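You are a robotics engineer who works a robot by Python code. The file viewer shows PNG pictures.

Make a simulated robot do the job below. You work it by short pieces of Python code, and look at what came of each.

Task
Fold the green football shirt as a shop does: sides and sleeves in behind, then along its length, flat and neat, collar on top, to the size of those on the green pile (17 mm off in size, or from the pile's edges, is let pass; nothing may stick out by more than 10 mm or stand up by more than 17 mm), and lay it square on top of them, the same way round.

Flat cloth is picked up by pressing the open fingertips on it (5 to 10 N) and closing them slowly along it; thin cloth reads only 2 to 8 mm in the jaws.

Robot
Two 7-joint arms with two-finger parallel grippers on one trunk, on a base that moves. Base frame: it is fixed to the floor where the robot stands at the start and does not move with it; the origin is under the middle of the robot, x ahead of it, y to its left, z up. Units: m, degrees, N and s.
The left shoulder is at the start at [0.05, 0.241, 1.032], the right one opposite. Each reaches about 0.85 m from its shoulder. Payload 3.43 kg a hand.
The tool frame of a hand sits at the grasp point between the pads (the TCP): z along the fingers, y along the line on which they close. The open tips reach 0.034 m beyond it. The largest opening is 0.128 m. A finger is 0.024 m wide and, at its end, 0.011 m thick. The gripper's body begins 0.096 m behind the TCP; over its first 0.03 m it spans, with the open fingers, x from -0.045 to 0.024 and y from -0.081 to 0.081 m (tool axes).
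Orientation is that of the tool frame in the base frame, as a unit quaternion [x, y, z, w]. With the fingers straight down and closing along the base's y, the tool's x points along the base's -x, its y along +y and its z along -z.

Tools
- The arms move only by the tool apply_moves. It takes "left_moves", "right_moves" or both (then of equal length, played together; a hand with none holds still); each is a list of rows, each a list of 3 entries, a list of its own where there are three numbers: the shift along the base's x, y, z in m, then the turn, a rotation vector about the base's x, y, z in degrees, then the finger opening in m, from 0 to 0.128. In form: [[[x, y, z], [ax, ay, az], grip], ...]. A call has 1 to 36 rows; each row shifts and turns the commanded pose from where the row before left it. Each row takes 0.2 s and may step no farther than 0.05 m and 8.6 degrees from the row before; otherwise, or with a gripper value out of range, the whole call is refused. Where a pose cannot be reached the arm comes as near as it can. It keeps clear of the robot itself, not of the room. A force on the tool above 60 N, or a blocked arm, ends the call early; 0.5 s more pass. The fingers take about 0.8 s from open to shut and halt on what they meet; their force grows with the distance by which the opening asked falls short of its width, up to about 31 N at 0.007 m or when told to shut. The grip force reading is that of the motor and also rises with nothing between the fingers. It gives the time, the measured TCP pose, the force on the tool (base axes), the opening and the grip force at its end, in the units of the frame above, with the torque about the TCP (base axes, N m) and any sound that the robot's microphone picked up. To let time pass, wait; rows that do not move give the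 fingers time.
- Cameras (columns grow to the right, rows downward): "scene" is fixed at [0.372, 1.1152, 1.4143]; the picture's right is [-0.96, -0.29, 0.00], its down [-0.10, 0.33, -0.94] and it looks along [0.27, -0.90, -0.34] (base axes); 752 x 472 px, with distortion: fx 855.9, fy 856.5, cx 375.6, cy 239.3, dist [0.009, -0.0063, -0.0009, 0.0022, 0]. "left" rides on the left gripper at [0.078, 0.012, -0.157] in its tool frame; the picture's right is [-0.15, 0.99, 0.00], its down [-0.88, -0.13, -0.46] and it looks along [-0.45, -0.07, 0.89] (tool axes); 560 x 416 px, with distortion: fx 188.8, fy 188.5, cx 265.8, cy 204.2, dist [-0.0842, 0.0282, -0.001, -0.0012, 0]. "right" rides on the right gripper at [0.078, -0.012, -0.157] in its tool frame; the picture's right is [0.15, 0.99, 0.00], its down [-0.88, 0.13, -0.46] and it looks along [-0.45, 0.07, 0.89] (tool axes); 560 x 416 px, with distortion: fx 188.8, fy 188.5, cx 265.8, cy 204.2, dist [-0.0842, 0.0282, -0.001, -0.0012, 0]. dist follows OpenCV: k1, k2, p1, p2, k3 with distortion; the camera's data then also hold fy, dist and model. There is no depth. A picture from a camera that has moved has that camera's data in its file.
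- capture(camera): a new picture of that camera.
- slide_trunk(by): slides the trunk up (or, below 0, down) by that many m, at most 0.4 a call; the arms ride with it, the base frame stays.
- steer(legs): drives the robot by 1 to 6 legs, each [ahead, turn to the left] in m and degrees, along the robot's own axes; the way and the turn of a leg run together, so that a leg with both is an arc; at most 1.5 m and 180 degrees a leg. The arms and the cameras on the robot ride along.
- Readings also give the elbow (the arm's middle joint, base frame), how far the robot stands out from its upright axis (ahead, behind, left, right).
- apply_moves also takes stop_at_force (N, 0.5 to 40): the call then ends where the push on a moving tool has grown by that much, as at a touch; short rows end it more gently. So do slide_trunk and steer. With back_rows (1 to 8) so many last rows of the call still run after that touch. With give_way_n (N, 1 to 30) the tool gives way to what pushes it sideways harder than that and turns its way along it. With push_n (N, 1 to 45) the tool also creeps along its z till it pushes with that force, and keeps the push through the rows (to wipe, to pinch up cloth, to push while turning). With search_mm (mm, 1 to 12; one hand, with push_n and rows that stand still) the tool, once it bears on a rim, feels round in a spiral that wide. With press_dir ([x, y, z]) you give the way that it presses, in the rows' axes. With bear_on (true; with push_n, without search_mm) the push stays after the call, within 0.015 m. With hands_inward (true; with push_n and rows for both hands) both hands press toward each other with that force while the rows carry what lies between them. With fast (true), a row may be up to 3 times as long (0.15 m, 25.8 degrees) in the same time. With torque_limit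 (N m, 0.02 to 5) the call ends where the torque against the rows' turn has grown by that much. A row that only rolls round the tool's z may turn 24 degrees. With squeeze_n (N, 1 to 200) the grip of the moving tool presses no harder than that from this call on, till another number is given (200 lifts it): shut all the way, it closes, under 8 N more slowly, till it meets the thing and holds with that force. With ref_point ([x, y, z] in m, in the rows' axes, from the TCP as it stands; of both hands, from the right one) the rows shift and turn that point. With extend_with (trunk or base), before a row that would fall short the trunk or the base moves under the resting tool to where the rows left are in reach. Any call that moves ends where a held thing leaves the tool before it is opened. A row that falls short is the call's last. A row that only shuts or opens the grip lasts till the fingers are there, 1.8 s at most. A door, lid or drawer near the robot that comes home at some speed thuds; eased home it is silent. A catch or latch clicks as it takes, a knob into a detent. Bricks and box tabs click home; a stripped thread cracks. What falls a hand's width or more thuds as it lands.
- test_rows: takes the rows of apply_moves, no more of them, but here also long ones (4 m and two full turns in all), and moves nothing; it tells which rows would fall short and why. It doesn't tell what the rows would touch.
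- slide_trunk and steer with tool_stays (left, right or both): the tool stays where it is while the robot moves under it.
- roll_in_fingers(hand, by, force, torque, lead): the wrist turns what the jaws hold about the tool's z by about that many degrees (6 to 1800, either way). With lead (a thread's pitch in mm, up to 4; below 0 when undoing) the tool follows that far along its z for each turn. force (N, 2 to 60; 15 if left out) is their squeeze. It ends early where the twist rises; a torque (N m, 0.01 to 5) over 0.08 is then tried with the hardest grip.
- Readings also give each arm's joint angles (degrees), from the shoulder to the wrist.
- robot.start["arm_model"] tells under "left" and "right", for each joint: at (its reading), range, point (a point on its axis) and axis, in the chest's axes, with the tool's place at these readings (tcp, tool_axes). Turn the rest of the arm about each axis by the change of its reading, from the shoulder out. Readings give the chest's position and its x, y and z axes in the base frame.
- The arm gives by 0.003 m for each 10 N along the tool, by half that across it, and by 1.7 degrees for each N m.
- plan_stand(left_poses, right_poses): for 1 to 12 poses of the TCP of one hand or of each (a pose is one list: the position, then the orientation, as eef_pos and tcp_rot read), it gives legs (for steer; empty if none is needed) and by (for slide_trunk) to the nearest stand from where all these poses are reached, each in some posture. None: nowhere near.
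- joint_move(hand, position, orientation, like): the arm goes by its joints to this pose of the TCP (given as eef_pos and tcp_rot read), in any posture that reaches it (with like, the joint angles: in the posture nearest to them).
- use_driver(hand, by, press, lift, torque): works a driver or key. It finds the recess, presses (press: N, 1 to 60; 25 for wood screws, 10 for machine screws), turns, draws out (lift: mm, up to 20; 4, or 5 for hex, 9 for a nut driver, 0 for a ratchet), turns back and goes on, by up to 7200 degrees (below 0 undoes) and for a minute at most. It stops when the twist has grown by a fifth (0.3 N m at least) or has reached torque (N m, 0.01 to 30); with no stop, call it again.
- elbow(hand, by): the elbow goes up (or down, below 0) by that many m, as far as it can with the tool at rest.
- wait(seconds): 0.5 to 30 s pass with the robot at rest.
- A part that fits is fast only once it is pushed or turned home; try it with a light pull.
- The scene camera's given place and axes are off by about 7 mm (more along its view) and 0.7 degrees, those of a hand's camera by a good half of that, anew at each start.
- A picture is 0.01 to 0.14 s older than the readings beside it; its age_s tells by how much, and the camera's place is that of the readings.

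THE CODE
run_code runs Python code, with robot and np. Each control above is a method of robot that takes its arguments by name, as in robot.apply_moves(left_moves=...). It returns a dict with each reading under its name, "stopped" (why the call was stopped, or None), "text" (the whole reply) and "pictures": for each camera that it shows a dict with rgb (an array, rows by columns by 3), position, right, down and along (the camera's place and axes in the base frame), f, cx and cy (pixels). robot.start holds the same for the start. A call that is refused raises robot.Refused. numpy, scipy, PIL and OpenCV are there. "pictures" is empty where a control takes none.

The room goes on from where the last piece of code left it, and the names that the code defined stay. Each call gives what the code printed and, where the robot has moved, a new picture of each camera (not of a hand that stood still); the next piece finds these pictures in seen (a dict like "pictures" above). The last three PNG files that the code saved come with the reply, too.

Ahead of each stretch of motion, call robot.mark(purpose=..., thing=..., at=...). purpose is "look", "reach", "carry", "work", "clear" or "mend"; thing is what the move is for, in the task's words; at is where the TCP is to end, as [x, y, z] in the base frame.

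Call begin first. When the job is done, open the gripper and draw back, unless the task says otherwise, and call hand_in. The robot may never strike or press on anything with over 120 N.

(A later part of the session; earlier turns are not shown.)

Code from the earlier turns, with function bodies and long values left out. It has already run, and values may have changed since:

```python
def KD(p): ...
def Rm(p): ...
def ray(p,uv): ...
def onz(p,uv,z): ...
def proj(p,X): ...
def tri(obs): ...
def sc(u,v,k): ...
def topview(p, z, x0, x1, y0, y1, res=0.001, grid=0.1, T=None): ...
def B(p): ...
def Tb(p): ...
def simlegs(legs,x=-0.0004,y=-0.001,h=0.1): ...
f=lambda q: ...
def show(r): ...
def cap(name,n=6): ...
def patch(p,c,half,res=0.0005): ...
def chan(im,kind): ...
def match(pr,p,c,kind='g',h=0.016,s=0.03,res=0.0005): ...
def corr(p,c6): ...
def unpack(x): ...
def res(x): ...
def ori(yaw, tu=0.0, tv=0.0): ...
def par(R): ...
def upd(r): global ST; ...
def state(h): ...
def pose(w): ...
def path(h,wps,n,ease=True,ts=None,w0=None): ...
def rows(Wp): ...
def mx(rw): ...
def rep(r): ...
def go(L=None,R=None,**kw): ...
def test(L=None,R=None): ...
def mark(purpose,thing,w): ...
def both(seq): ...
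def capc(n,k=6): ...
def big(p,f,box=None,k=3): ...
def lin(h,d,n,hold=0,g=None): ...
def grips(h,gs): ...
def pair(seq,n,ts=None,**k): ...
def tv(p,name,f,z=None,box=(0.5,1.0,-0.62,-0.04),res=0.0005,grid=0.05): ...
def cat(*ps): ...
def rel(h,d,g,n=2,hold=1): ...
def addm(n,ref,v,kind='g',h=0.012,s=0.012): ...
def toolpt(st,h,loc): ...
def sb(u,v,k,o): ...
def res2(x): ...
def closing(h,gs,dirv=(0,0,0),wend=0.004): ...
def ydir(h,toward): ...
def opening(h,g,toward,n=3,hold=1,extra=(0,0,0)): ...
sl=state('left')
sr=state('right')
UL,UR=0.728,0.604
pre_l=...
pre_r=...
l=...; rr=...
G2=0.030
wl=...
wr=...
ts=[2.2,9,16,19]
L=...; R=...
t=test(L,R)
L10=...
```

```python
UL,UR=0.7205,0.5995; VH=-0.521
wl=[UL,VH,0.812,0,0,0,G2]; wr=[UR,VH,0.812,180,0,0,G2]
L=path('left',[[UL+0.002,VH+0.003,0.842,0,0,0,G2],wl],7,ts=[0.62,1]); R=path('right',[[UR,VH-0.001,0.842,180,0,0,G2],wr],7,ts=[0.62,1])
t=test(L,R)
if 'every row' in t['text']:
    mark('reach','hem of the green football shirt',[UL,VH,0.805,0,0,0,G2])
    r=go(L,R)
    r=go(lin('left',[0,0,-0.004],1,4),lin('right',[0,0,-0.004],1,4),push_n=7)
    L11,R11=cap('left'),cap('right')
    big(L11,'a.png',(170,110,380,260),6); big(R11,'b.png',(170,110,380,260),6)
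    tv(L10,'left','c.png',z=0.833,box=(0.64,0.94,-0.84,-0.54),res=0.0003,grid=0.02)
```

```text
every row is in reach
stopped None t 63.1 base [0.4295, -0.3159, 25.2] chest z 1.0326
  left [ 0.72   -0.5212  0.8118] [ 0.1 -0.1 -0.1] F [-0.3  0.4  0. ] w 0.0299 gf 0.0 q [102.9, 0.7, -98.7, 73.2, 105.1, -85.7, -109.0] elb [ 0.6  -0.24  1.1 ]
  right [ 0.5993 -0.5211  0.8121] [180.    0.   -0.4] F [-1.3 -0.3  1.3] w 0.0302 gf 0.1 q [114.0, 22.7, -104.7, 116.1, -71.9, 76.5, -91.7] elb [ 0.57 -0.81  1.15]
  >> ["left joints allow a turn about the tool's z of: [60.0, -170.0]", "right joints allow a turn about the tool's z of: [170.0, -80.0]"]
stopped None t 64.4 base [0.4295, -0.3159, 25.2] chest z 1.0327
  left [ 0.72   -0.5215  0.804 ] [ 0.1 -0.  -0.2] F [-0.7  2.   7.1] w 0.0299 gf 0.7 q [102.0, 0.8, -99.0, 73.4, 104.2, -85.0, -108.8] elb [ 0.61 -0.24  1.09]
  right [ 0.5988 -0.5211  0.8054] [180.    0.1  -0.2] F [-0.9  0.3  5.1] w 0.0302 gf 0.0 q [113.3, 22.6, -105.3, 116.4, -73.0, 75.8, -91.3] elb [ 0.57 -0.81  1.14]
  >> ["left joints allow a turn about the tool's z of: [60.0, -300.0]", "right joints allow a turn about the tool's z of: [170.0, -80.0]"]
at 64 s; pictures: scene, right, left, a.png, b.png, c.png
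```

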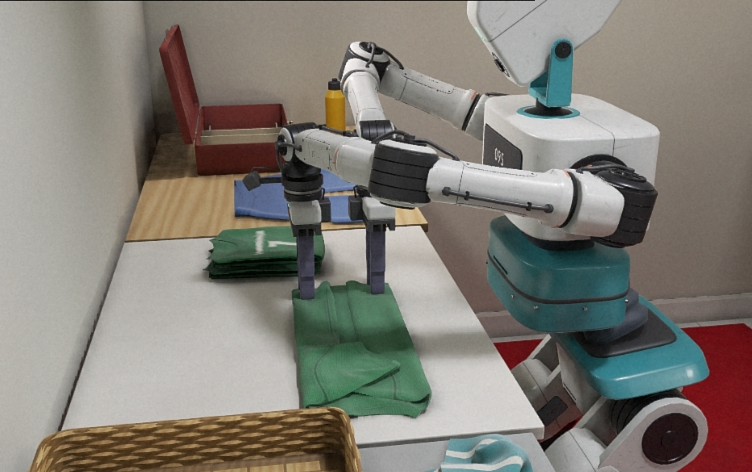

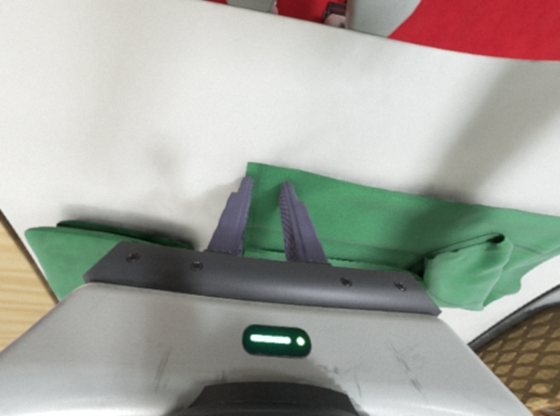

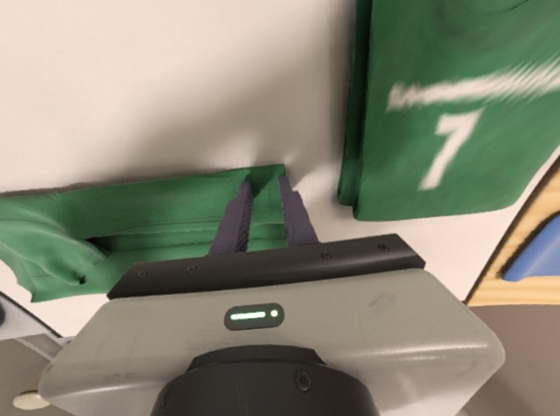

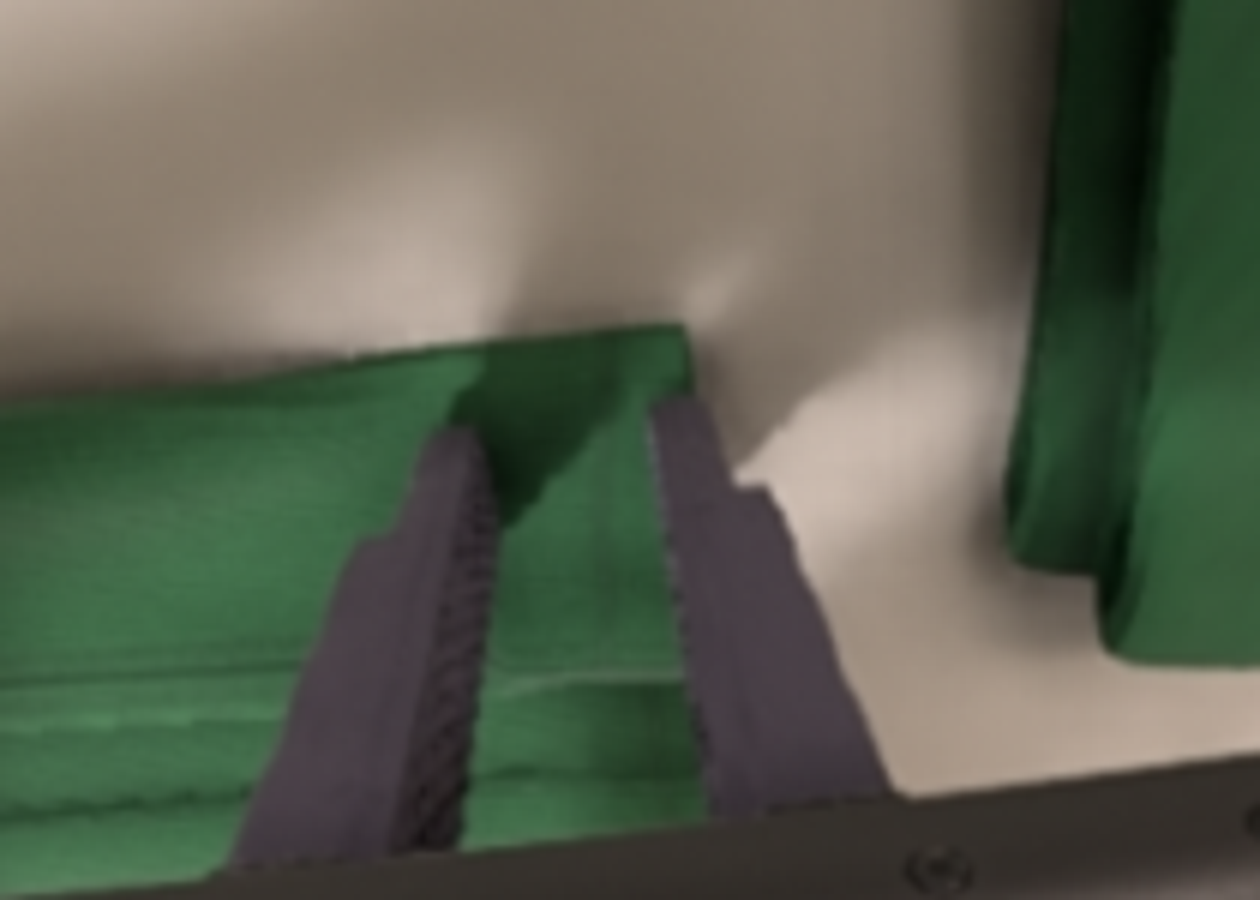

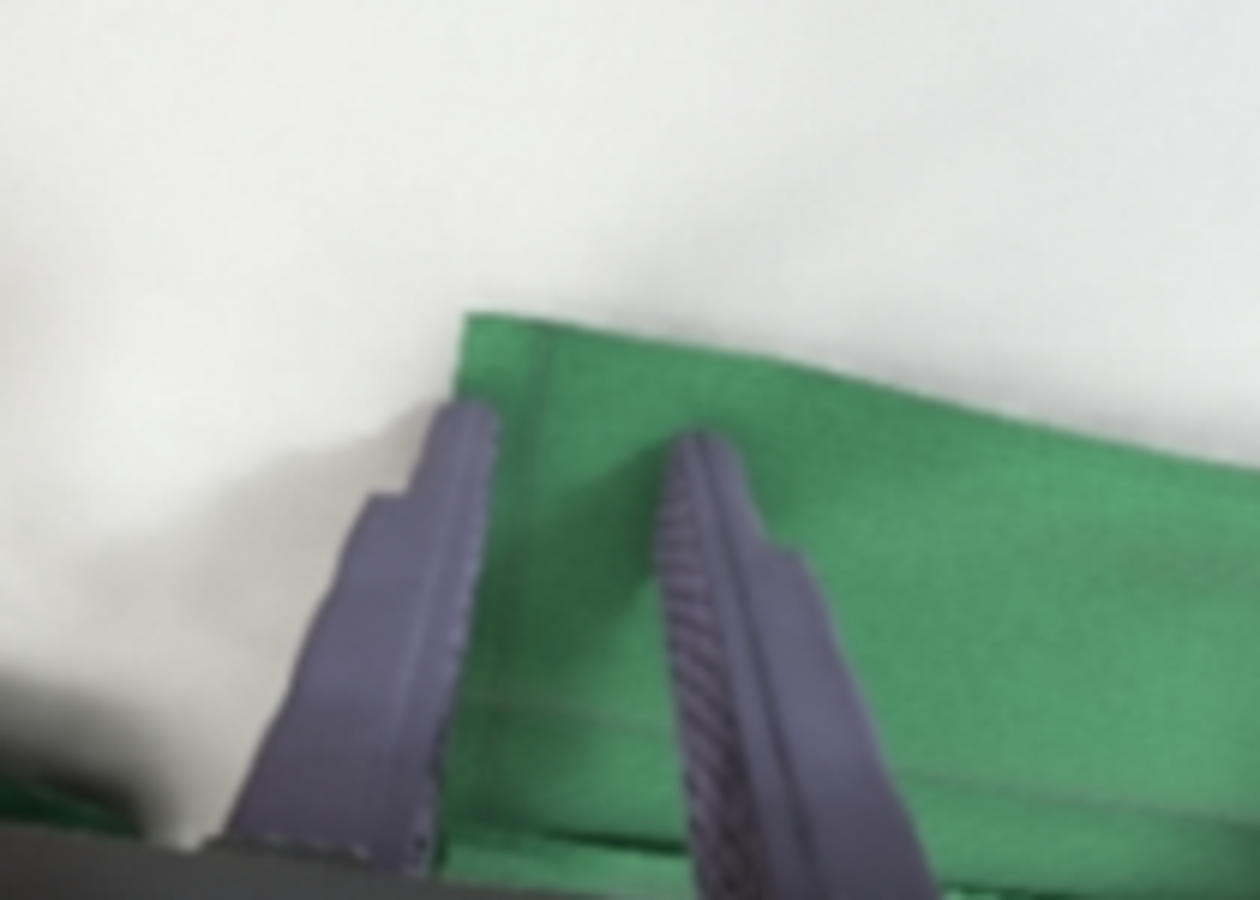

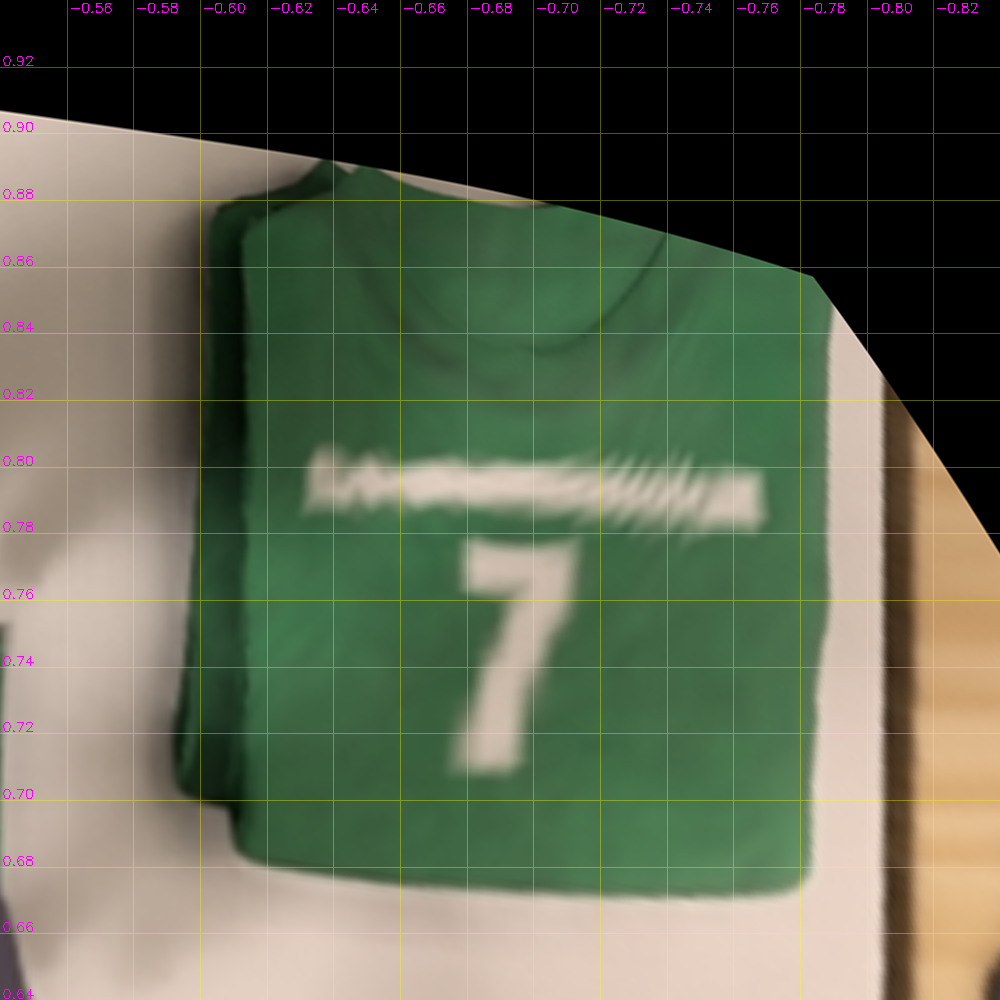

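```python
gs=[0.026,0.022,0.018,0.014,0.0,0.0]
mark('work','hem of the green football shirt',state('left'))
r=go(closing('left',gs),closing('right',gs),push_n=7)
L12,R12,S12=cap('left'),cap('right'),cap('scene')
big(L12,'a.png',(120,110,380,280),5); big(R12,'b.png',(170,110,430,280),5); big(S12,'c.png',(260,250,460,430),6)
```

```text
stopped None t 70.7 base [0.4295, -0.3159, 25.2] chest z 1.0326
  left [ 0.7198 -0.5214  0.804 ] [ 0.1  0.1 -0.2] F [-0.9  1.6  6.9] w 0.0047 gf 8.2 q [102.0, 0.9, -98.9, 73.8, 104.0, -84.9, -108.6] elb [ 0.61 -0.24  1.09]
  right [ 0.5991 -0.5203  0.8052] [180.    0.2  -0.2] F [-1.  -1.1  7.1] w 0.0073 gf 11.2 q [113.2, 22.5, -105.3, 116.3, -73.1, 75.8, -91.2] elb [ 0.57 -0.81  1.14]
  >> ["left joints allow a turn about the tool's z of: [60.0, -300.0]", "right joints allow a turn about the tool's z of: [170.0, -80.0]"]
at 71 s; pictures: scene, right, left, a.png, b.png, c.png
```

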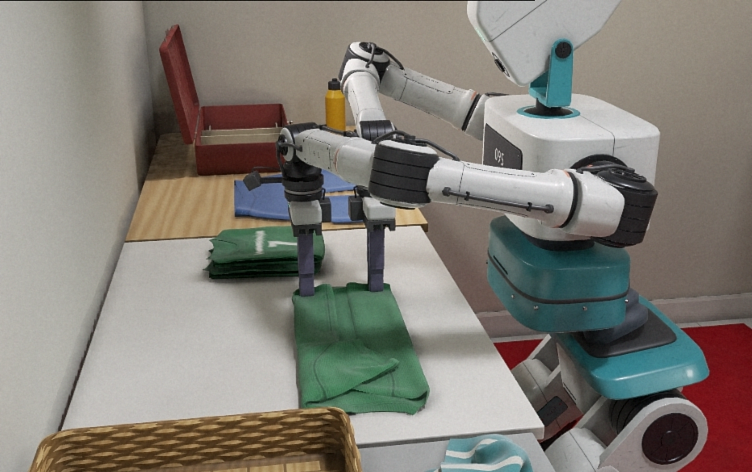

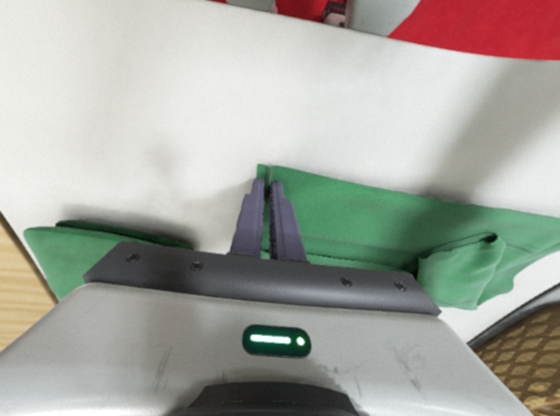

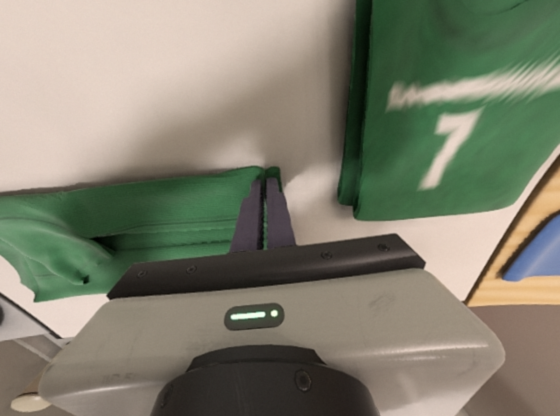

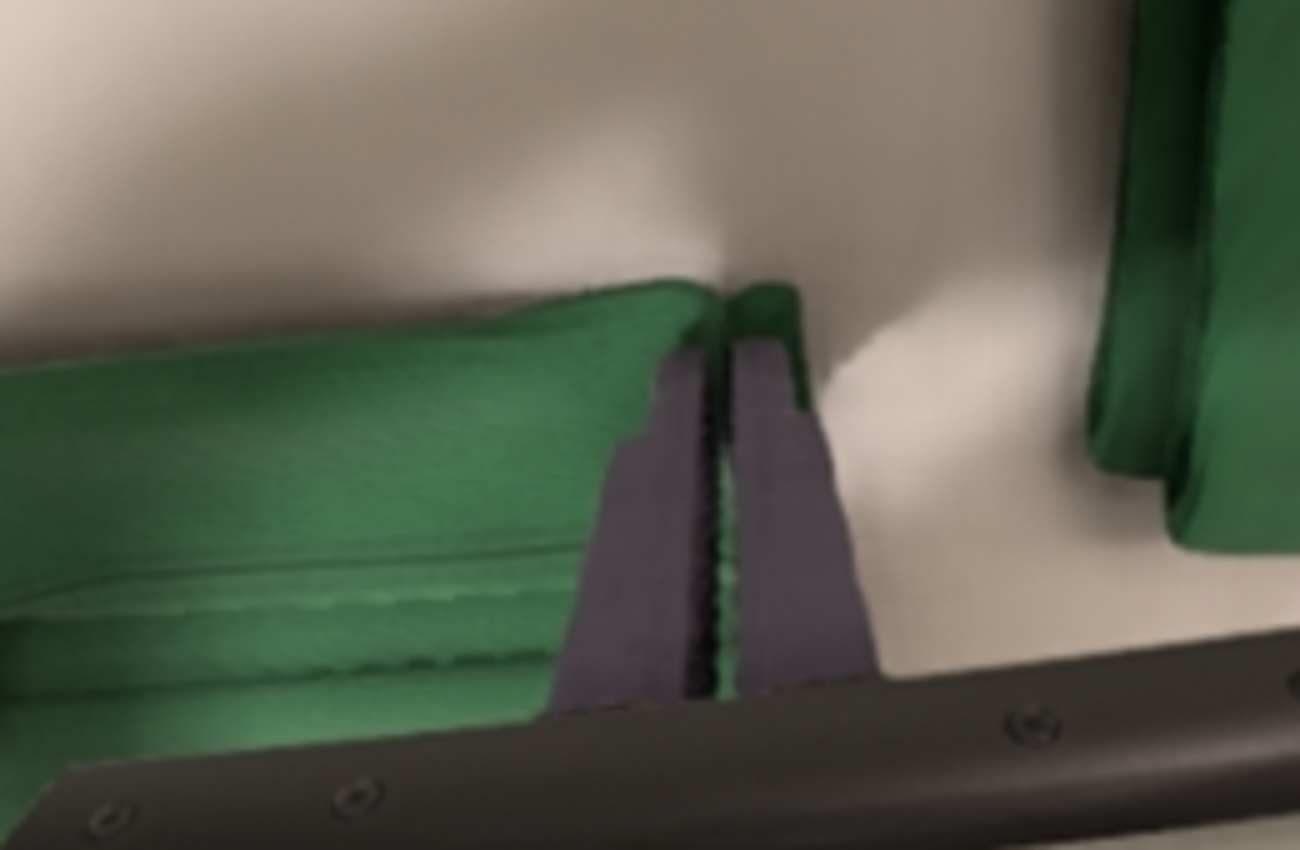

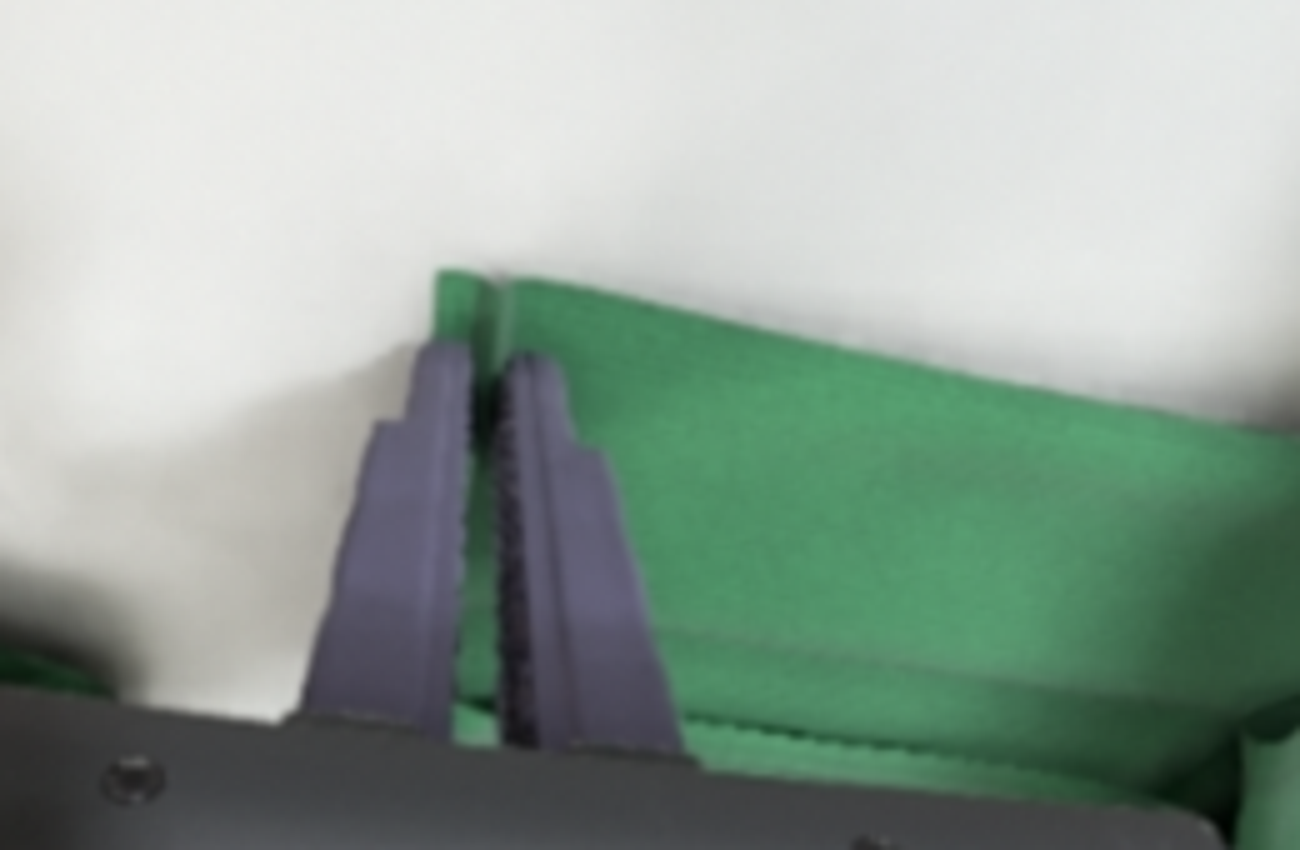

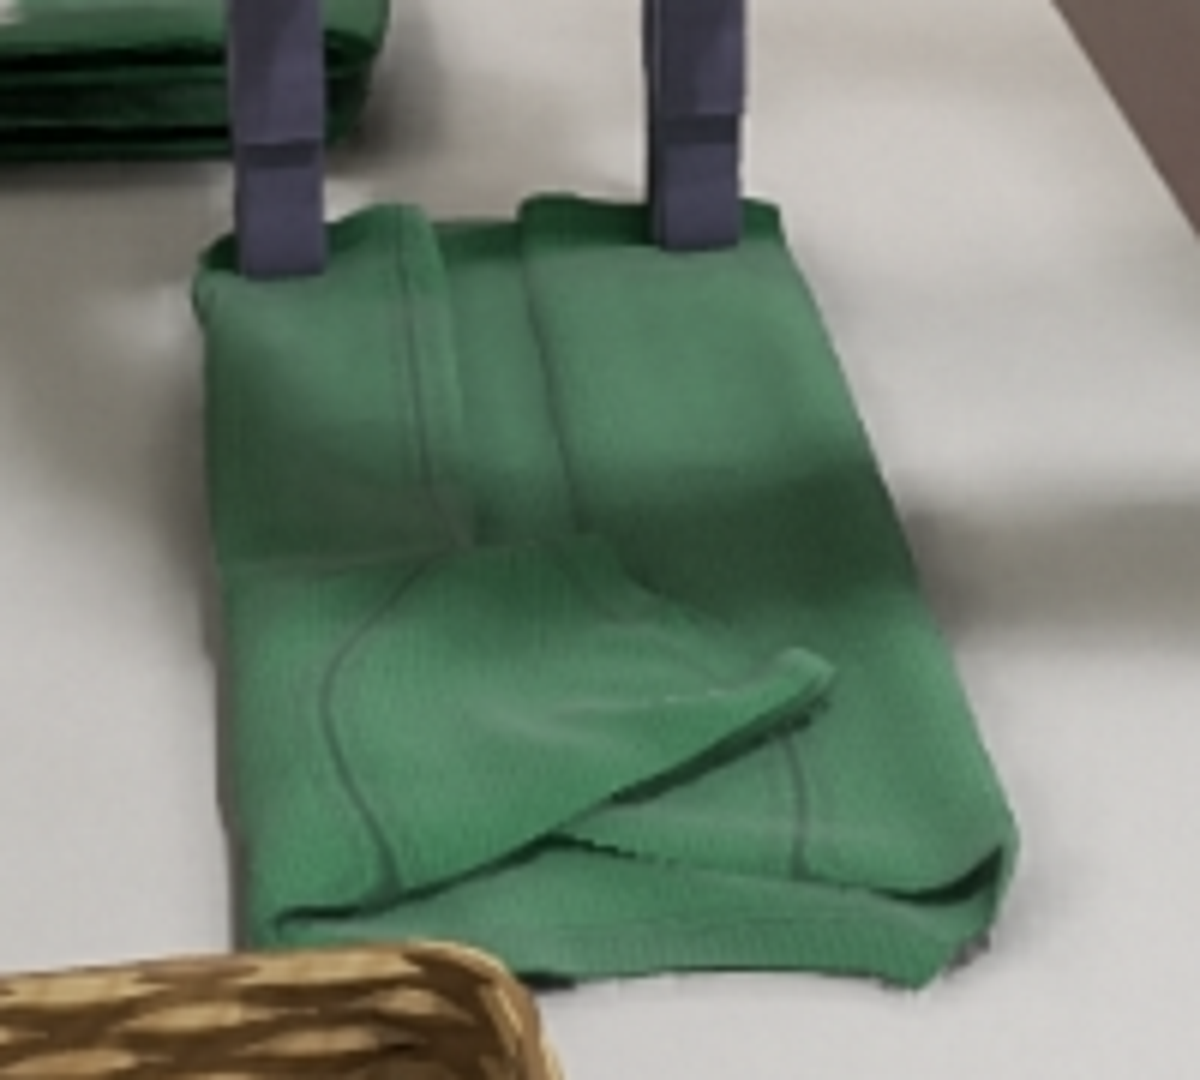

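```python
def pair2(seq,n,ts=None,du=0.,**k):
    l=[[UL+du+s[4] if len(s)>4 else UL+du,s[0],s[1],0,0,s[2],0] for s in seq]
    rr=[[UR+du+s[4] if len(s)>4 else UR+du,s[0],s[1],180,0,s[3],0] for s in seq]
    return path('left',l,n,ts=ts,**k),path('right',rr,n,ts=ts,**k)
UL,UR=0.720,0.599
L,R=pair2([(-0.533,0.84,-2,0),(-0.572,0.91,-10,-5),(-0.598,0.975,-16,-8)],16)
print(mx(rows(L)),mx(rows(R)))
t=test(L,R)
if 'every row' in t['text']:
    mark('work','hem of the green football shirt',L[-1])
    r=go(L,R)
    S13,L13,R13=cap('scene'),cap('left'),cap('right')
    big(S13,'a.png',(240,150,460,400),5)
    tv(R13,'right','b.png',z=0.804,box=(0.53,0.83,-0.66,-0.2),res=0.0004,grid=0.02); tv(L13,'left','c.png',z=0.804,box=(0.53,0.83,-0.66,-0.2),res=0.0004,grid=0.02)
```

```text
(np.float64(0.0139), np.float64(1.54)) (np.float64(0.0141), np.float64(1.13))
every row is in reach
stopped None t 74.3 base [0.4295, -0.3159, 25.2] chest z 1.0311
  left [ 0.72   -0.5977  0.9716] [  0.1  -0.1 -15.8] F [-0.4 -0.1 -0.9] w 0.0044 gf 7.2 q [112.2, -3.7, -84.2, 59.0, 113.8, -90.2, -113.0] elb [ 0.59 -0.27  1.15]
  right [ 0.5987 -0.5988  0.973 ] [-179.7   -0.2   -7.9] F [-1.5 -0.2 -0.3] w 0.007 gf 10.5 q [129.9, 30.0, -95.7, 107.3, -54.4, 101.6, -103.8] elb [ 0.52 -0.85  1.21]
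  >> ["left joints allow a turn about the tool's z of: [60.0, -190.0]", "right joints allow a turn about the tool's z of: [310.0, -70.0]"]
at 76 s; pictures: scene, right, left, a.png, b.png, c.png
```

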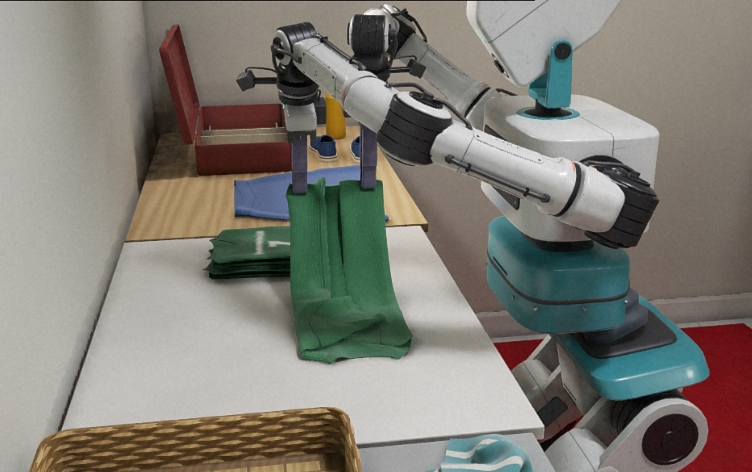

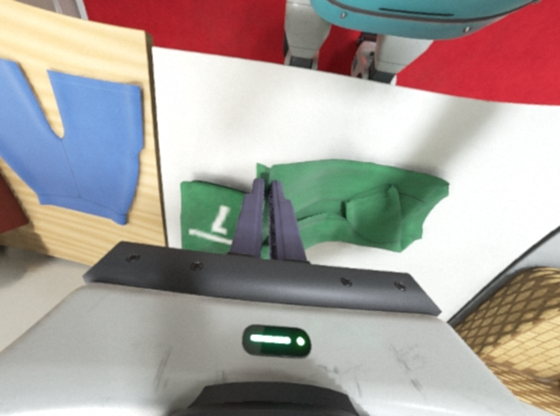

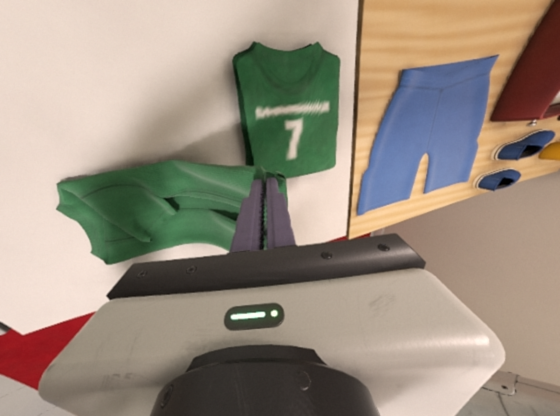

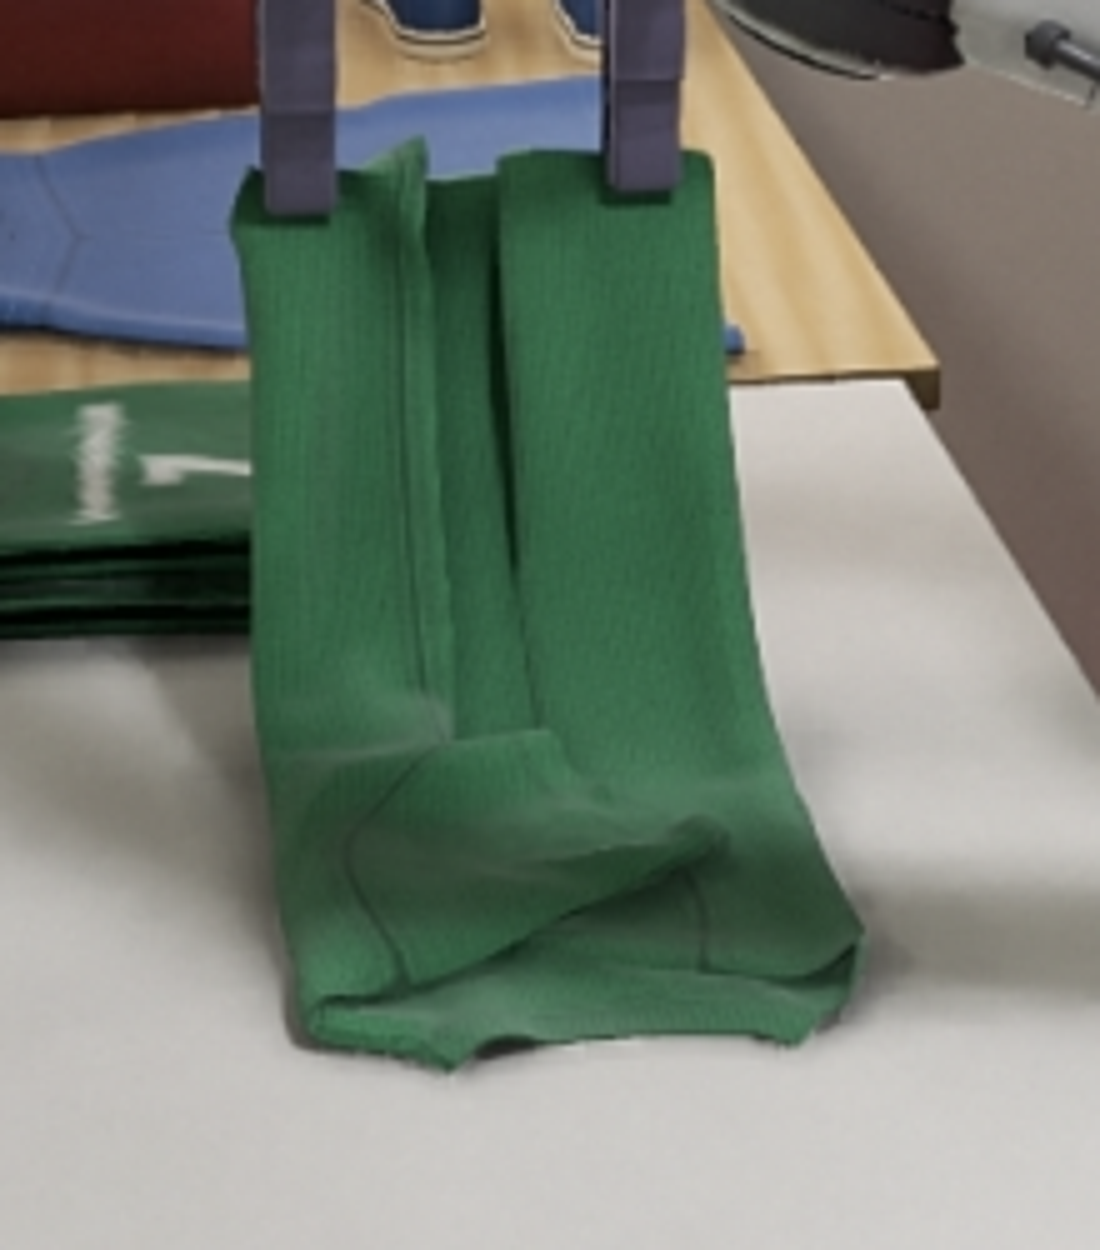

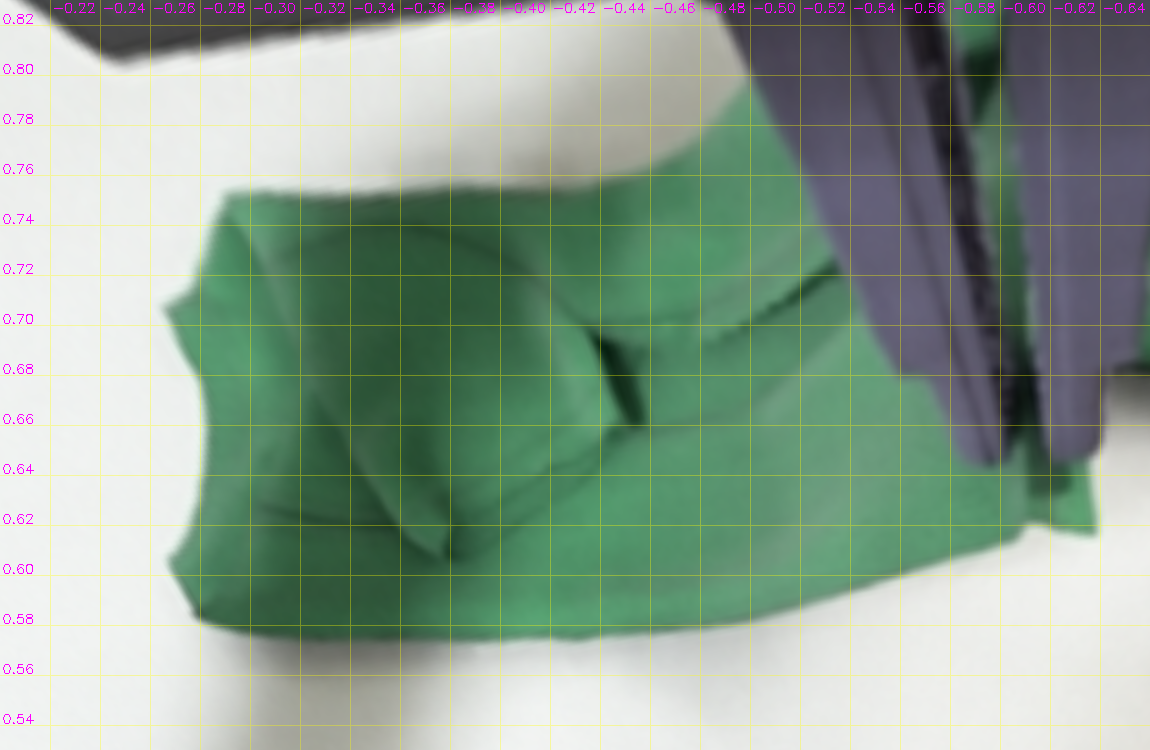

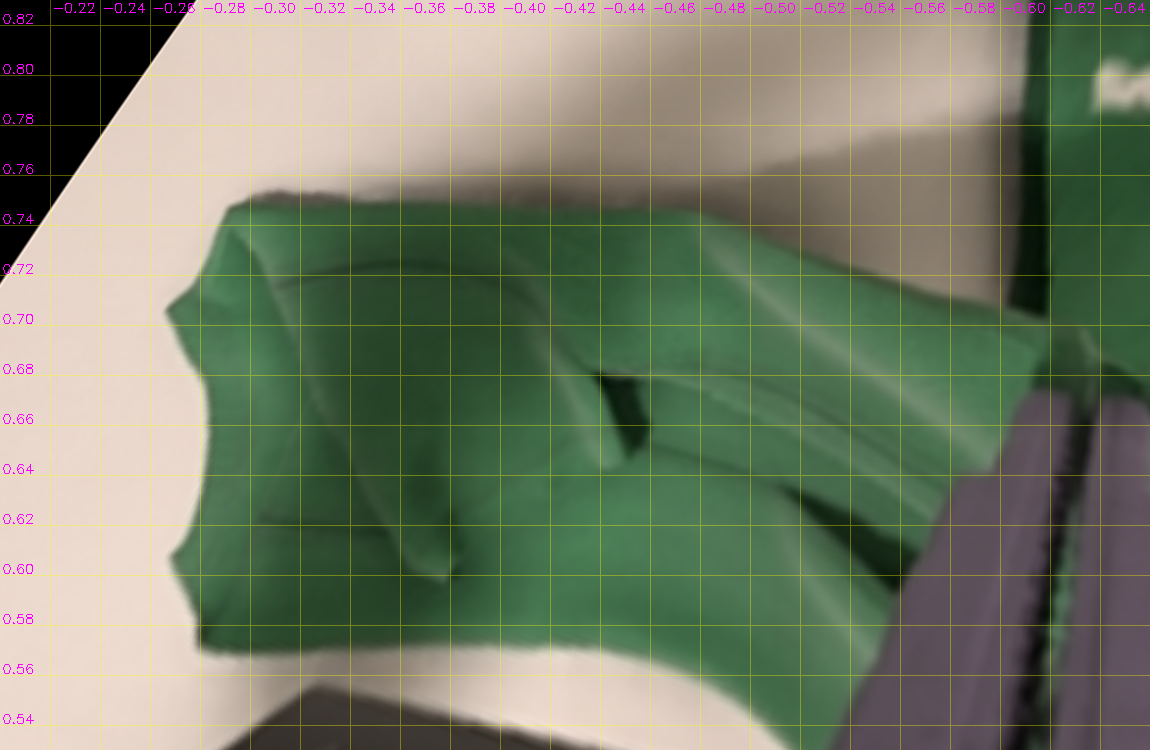

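```python
L,R=pair2([(-0.633,0.968,-24,-12,0.0),(-0.585,0.972,-20,-10,0.001),(-0.525,0.972,-18,-8,0.002),(-0.46,0.952,-20,-8,0.002),(-0.415,0.918,-22,-8,0.002)],24,ts=[4,8,12,16.5,20.5])
print(mx(rows(L)),mx(rows(R)))
t=test(L,R)
if 'every row' in t['text']:
    mark('work','hem of the green football shirt',L[-1])
    r=go(L,R)
    S14,L14,R14=cap('scene'),cap('left'),cap('right')
    big(S14,'a.png',(240,170,460,380),5)
    tv(R14,'right','b.png',z=0.804,box=(0.53,0.83,-0.66,-0.2),res=0.0004,grid=0.02); tv(L14,'left','c.png',z=0.804,box=(0.53,0.83,-0.66,-0.2),res=0.0004,grid=0.02)
```

```text
(np.float64(0.0153), np.float64(2.56)) (np.float64(0.0149), np.float64(1.27))
every row is in reach
stopped None t 83.6 base [0.4295, -0.3159, 25.2] chest z 1.0319
  left [ 0.7227 -0.4151  0.9176] [ -0.2  -0.1 -22.2] F [-1.5 -0.6 -0.6] w 0.0044 gf 7.2 q [102.6, 34.2, -82.7, 92.4, 112.2, -84.4, -119.1] elb [ 0.56 -0.07  1.09]
  right [ 0.6012 -0.4146  0.9172] [180.   -0.1  -8.1] F [-1.   0.2 -0.4] w 0.007 gf 10.8 q [123.2, -3.1, -96.7, 85.7, -56.7, 93.2, -94.6] elb [ 0.56 -0.67  1.2 ]
  >> ["left joints allow a turn about the tool's z of: [50.0, -320.0]", "right joints allow a turn about the tool's z of: [190.0, -80.0]"]
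at 85 s; pictures: scene, right, left, a.png, b.png, c.png
```

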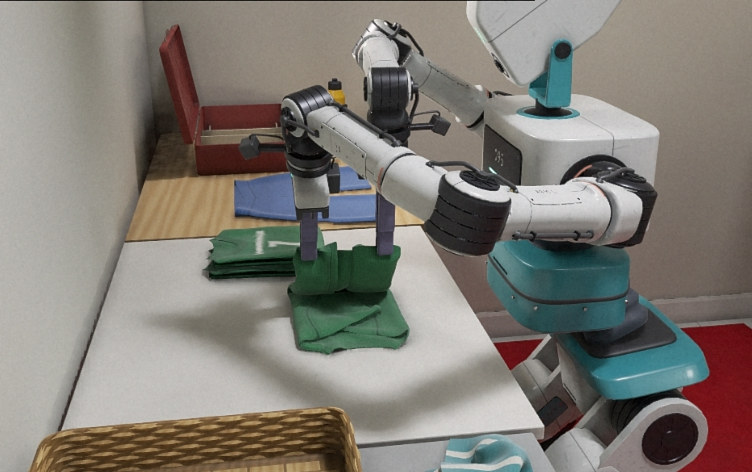

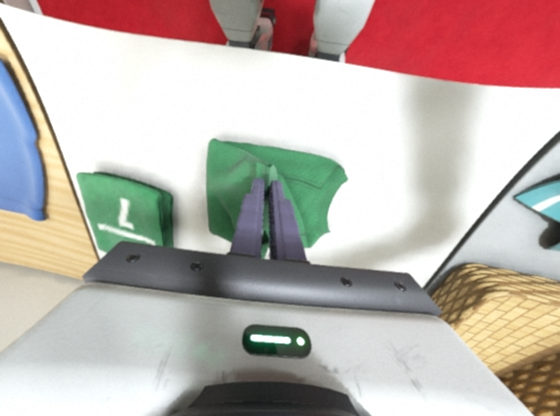

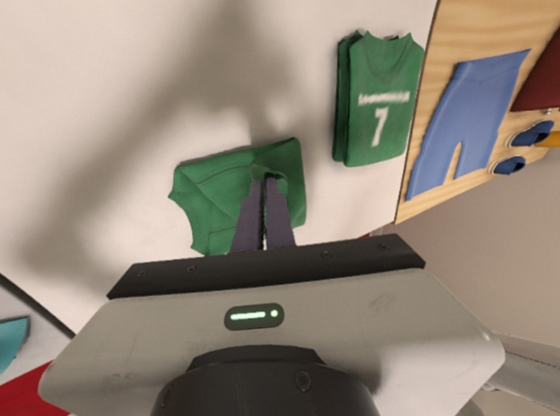

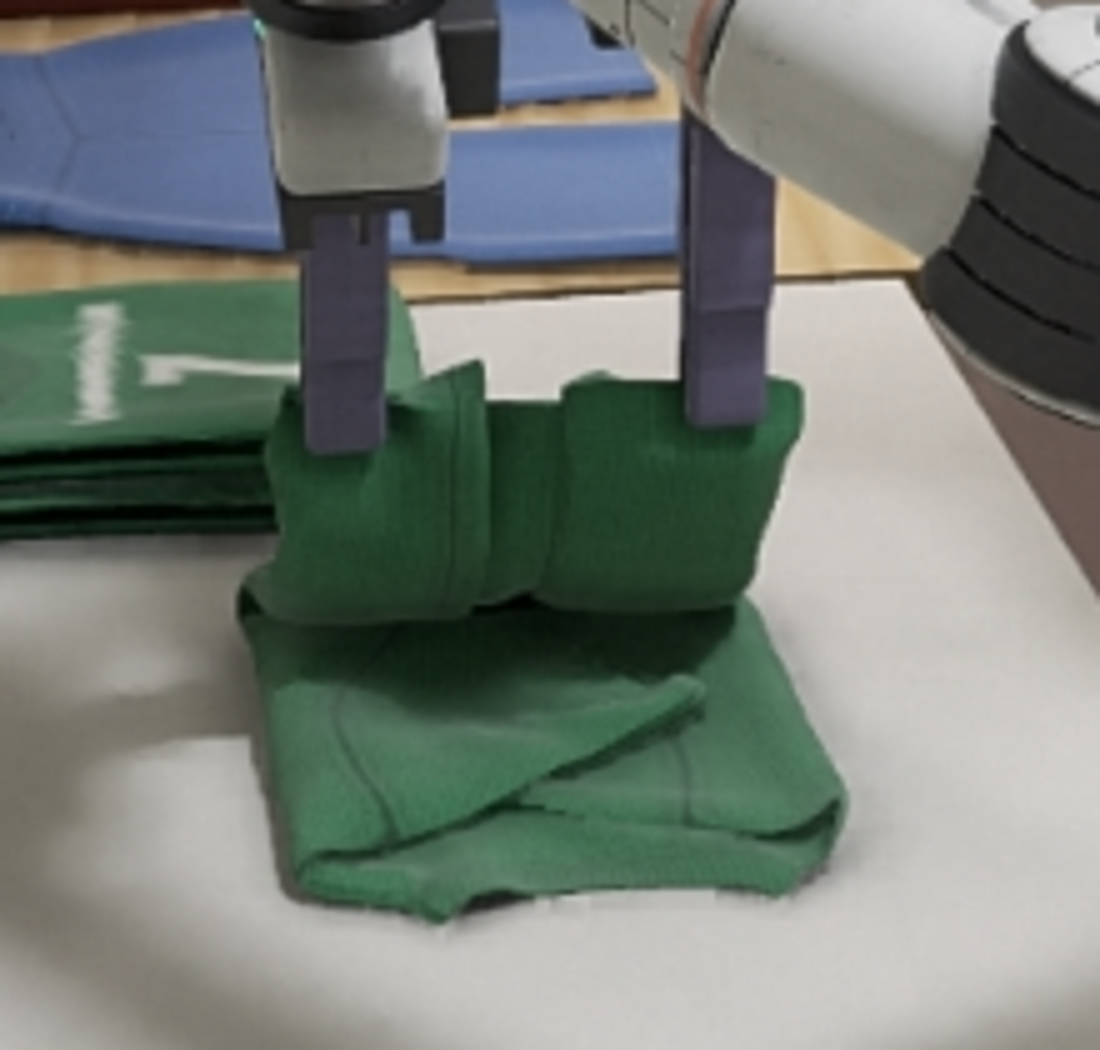

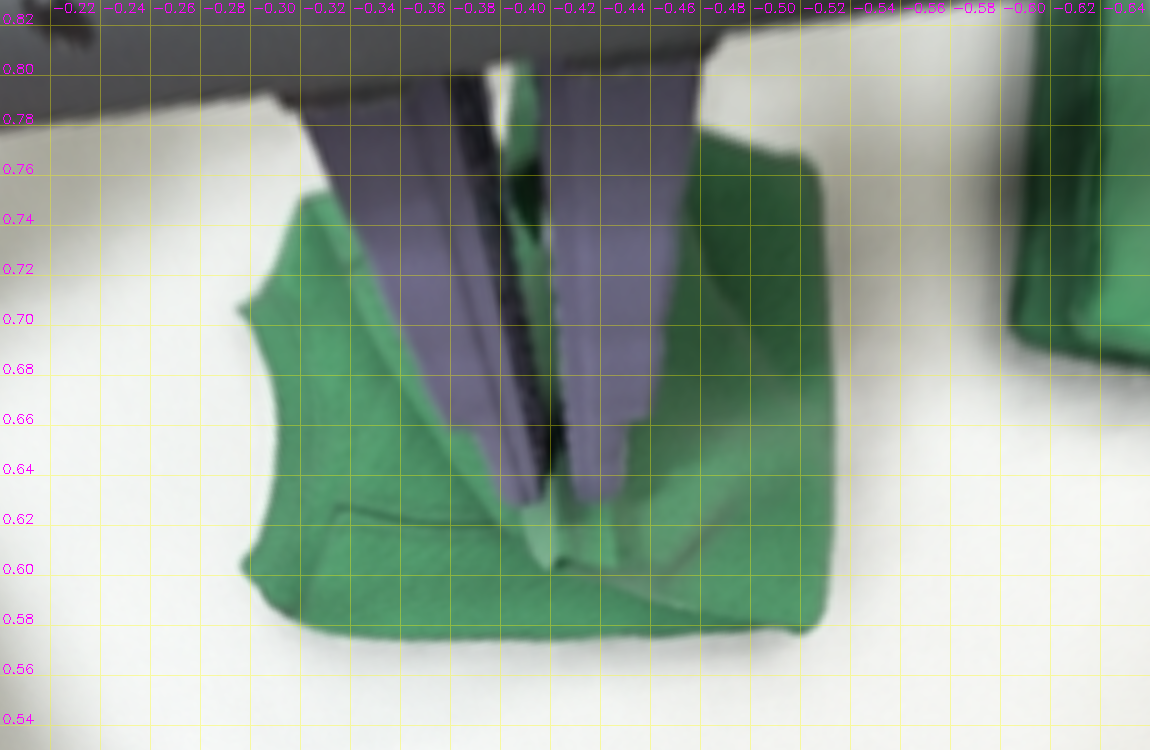

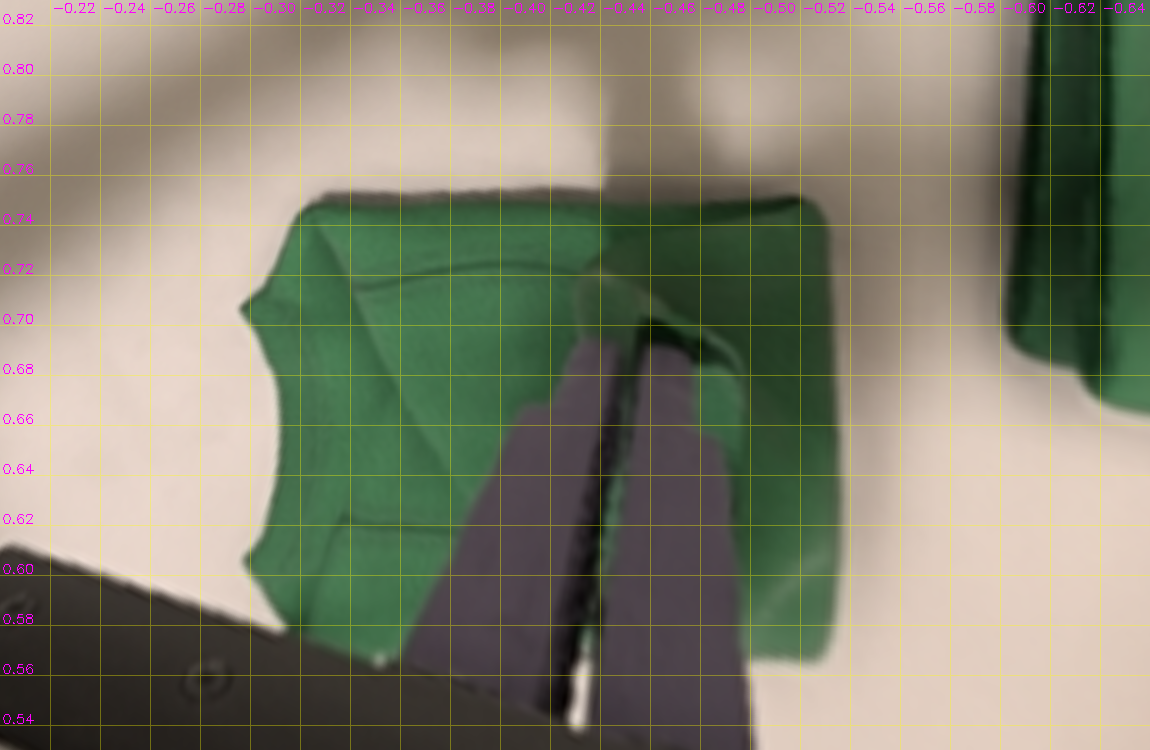

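```python
L,R=pair2([(-0.378,0.873,-27,-8,0.002),(-0.358,0.829,-32,-8,0.002)],10)
print(mx(rows(L)),mx(rows(R)))
t=test(L,R)
if 'every row' in t['text']:
    mark('work','hem of the green football shirt',L[-1])
    r=go(L,R)
    S15,L15,R15=cap('scene'),cap('left'),cap('right')
    big(S15,'a.png',(260,250,440,380),7)
    tv(R15,'right','b.png',z=0.812,box=(0.53,0.83,-0.62,-0.24),res=0.0003,grid=0.02); tv(L15,'left','c.png',z=0.812,box=(0.53,0.83,-0.62,-0.24),res=0.0003,grid=0.02)
    print(Tb(R15['position']),Tb(L15['position']))
```

```text
(np.float64(0.015), np.float64(1.42)) (np.float64(0.0141), np.float64(0.04))
every row is in reach
stopped None t 88.3 base [0.4295, -0.316, 25.2] chest z 1.032
  left [ 0.7218 -0.3582  0.8297] [  0.2   0.2 -31.7] F [-1.   0.9  0.7] w 0.0044 gf 6.7 q [88.6, 50.7, -83.3, 100.6, 110.9, -71.5, -132.3] elb [ 0.51 -0.    1.03]
  right [ 0.6013 -0.3586  0.8293] [180.   -0.1  -8.2] F [-1.7 -1.9  2.4] w 0.007 gf 11.0 q [115.2, -14.5, -103.0, 78.8, -61.8, 85.3, -92.6] elb [ 0.57 -0.61  1.15]
  >> ["left joints allow a turn about the tool's z of: [40.0, -330.0]", "right joints allow a turn about the tool's z of: [20.0, -80.0]"]
[ 0.5229 -0.342   1.0211] [ 0.7987 -0.2678  0.9989]
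at 88 s; pictures: scene, right, left, a.png, b.png, c.png
```

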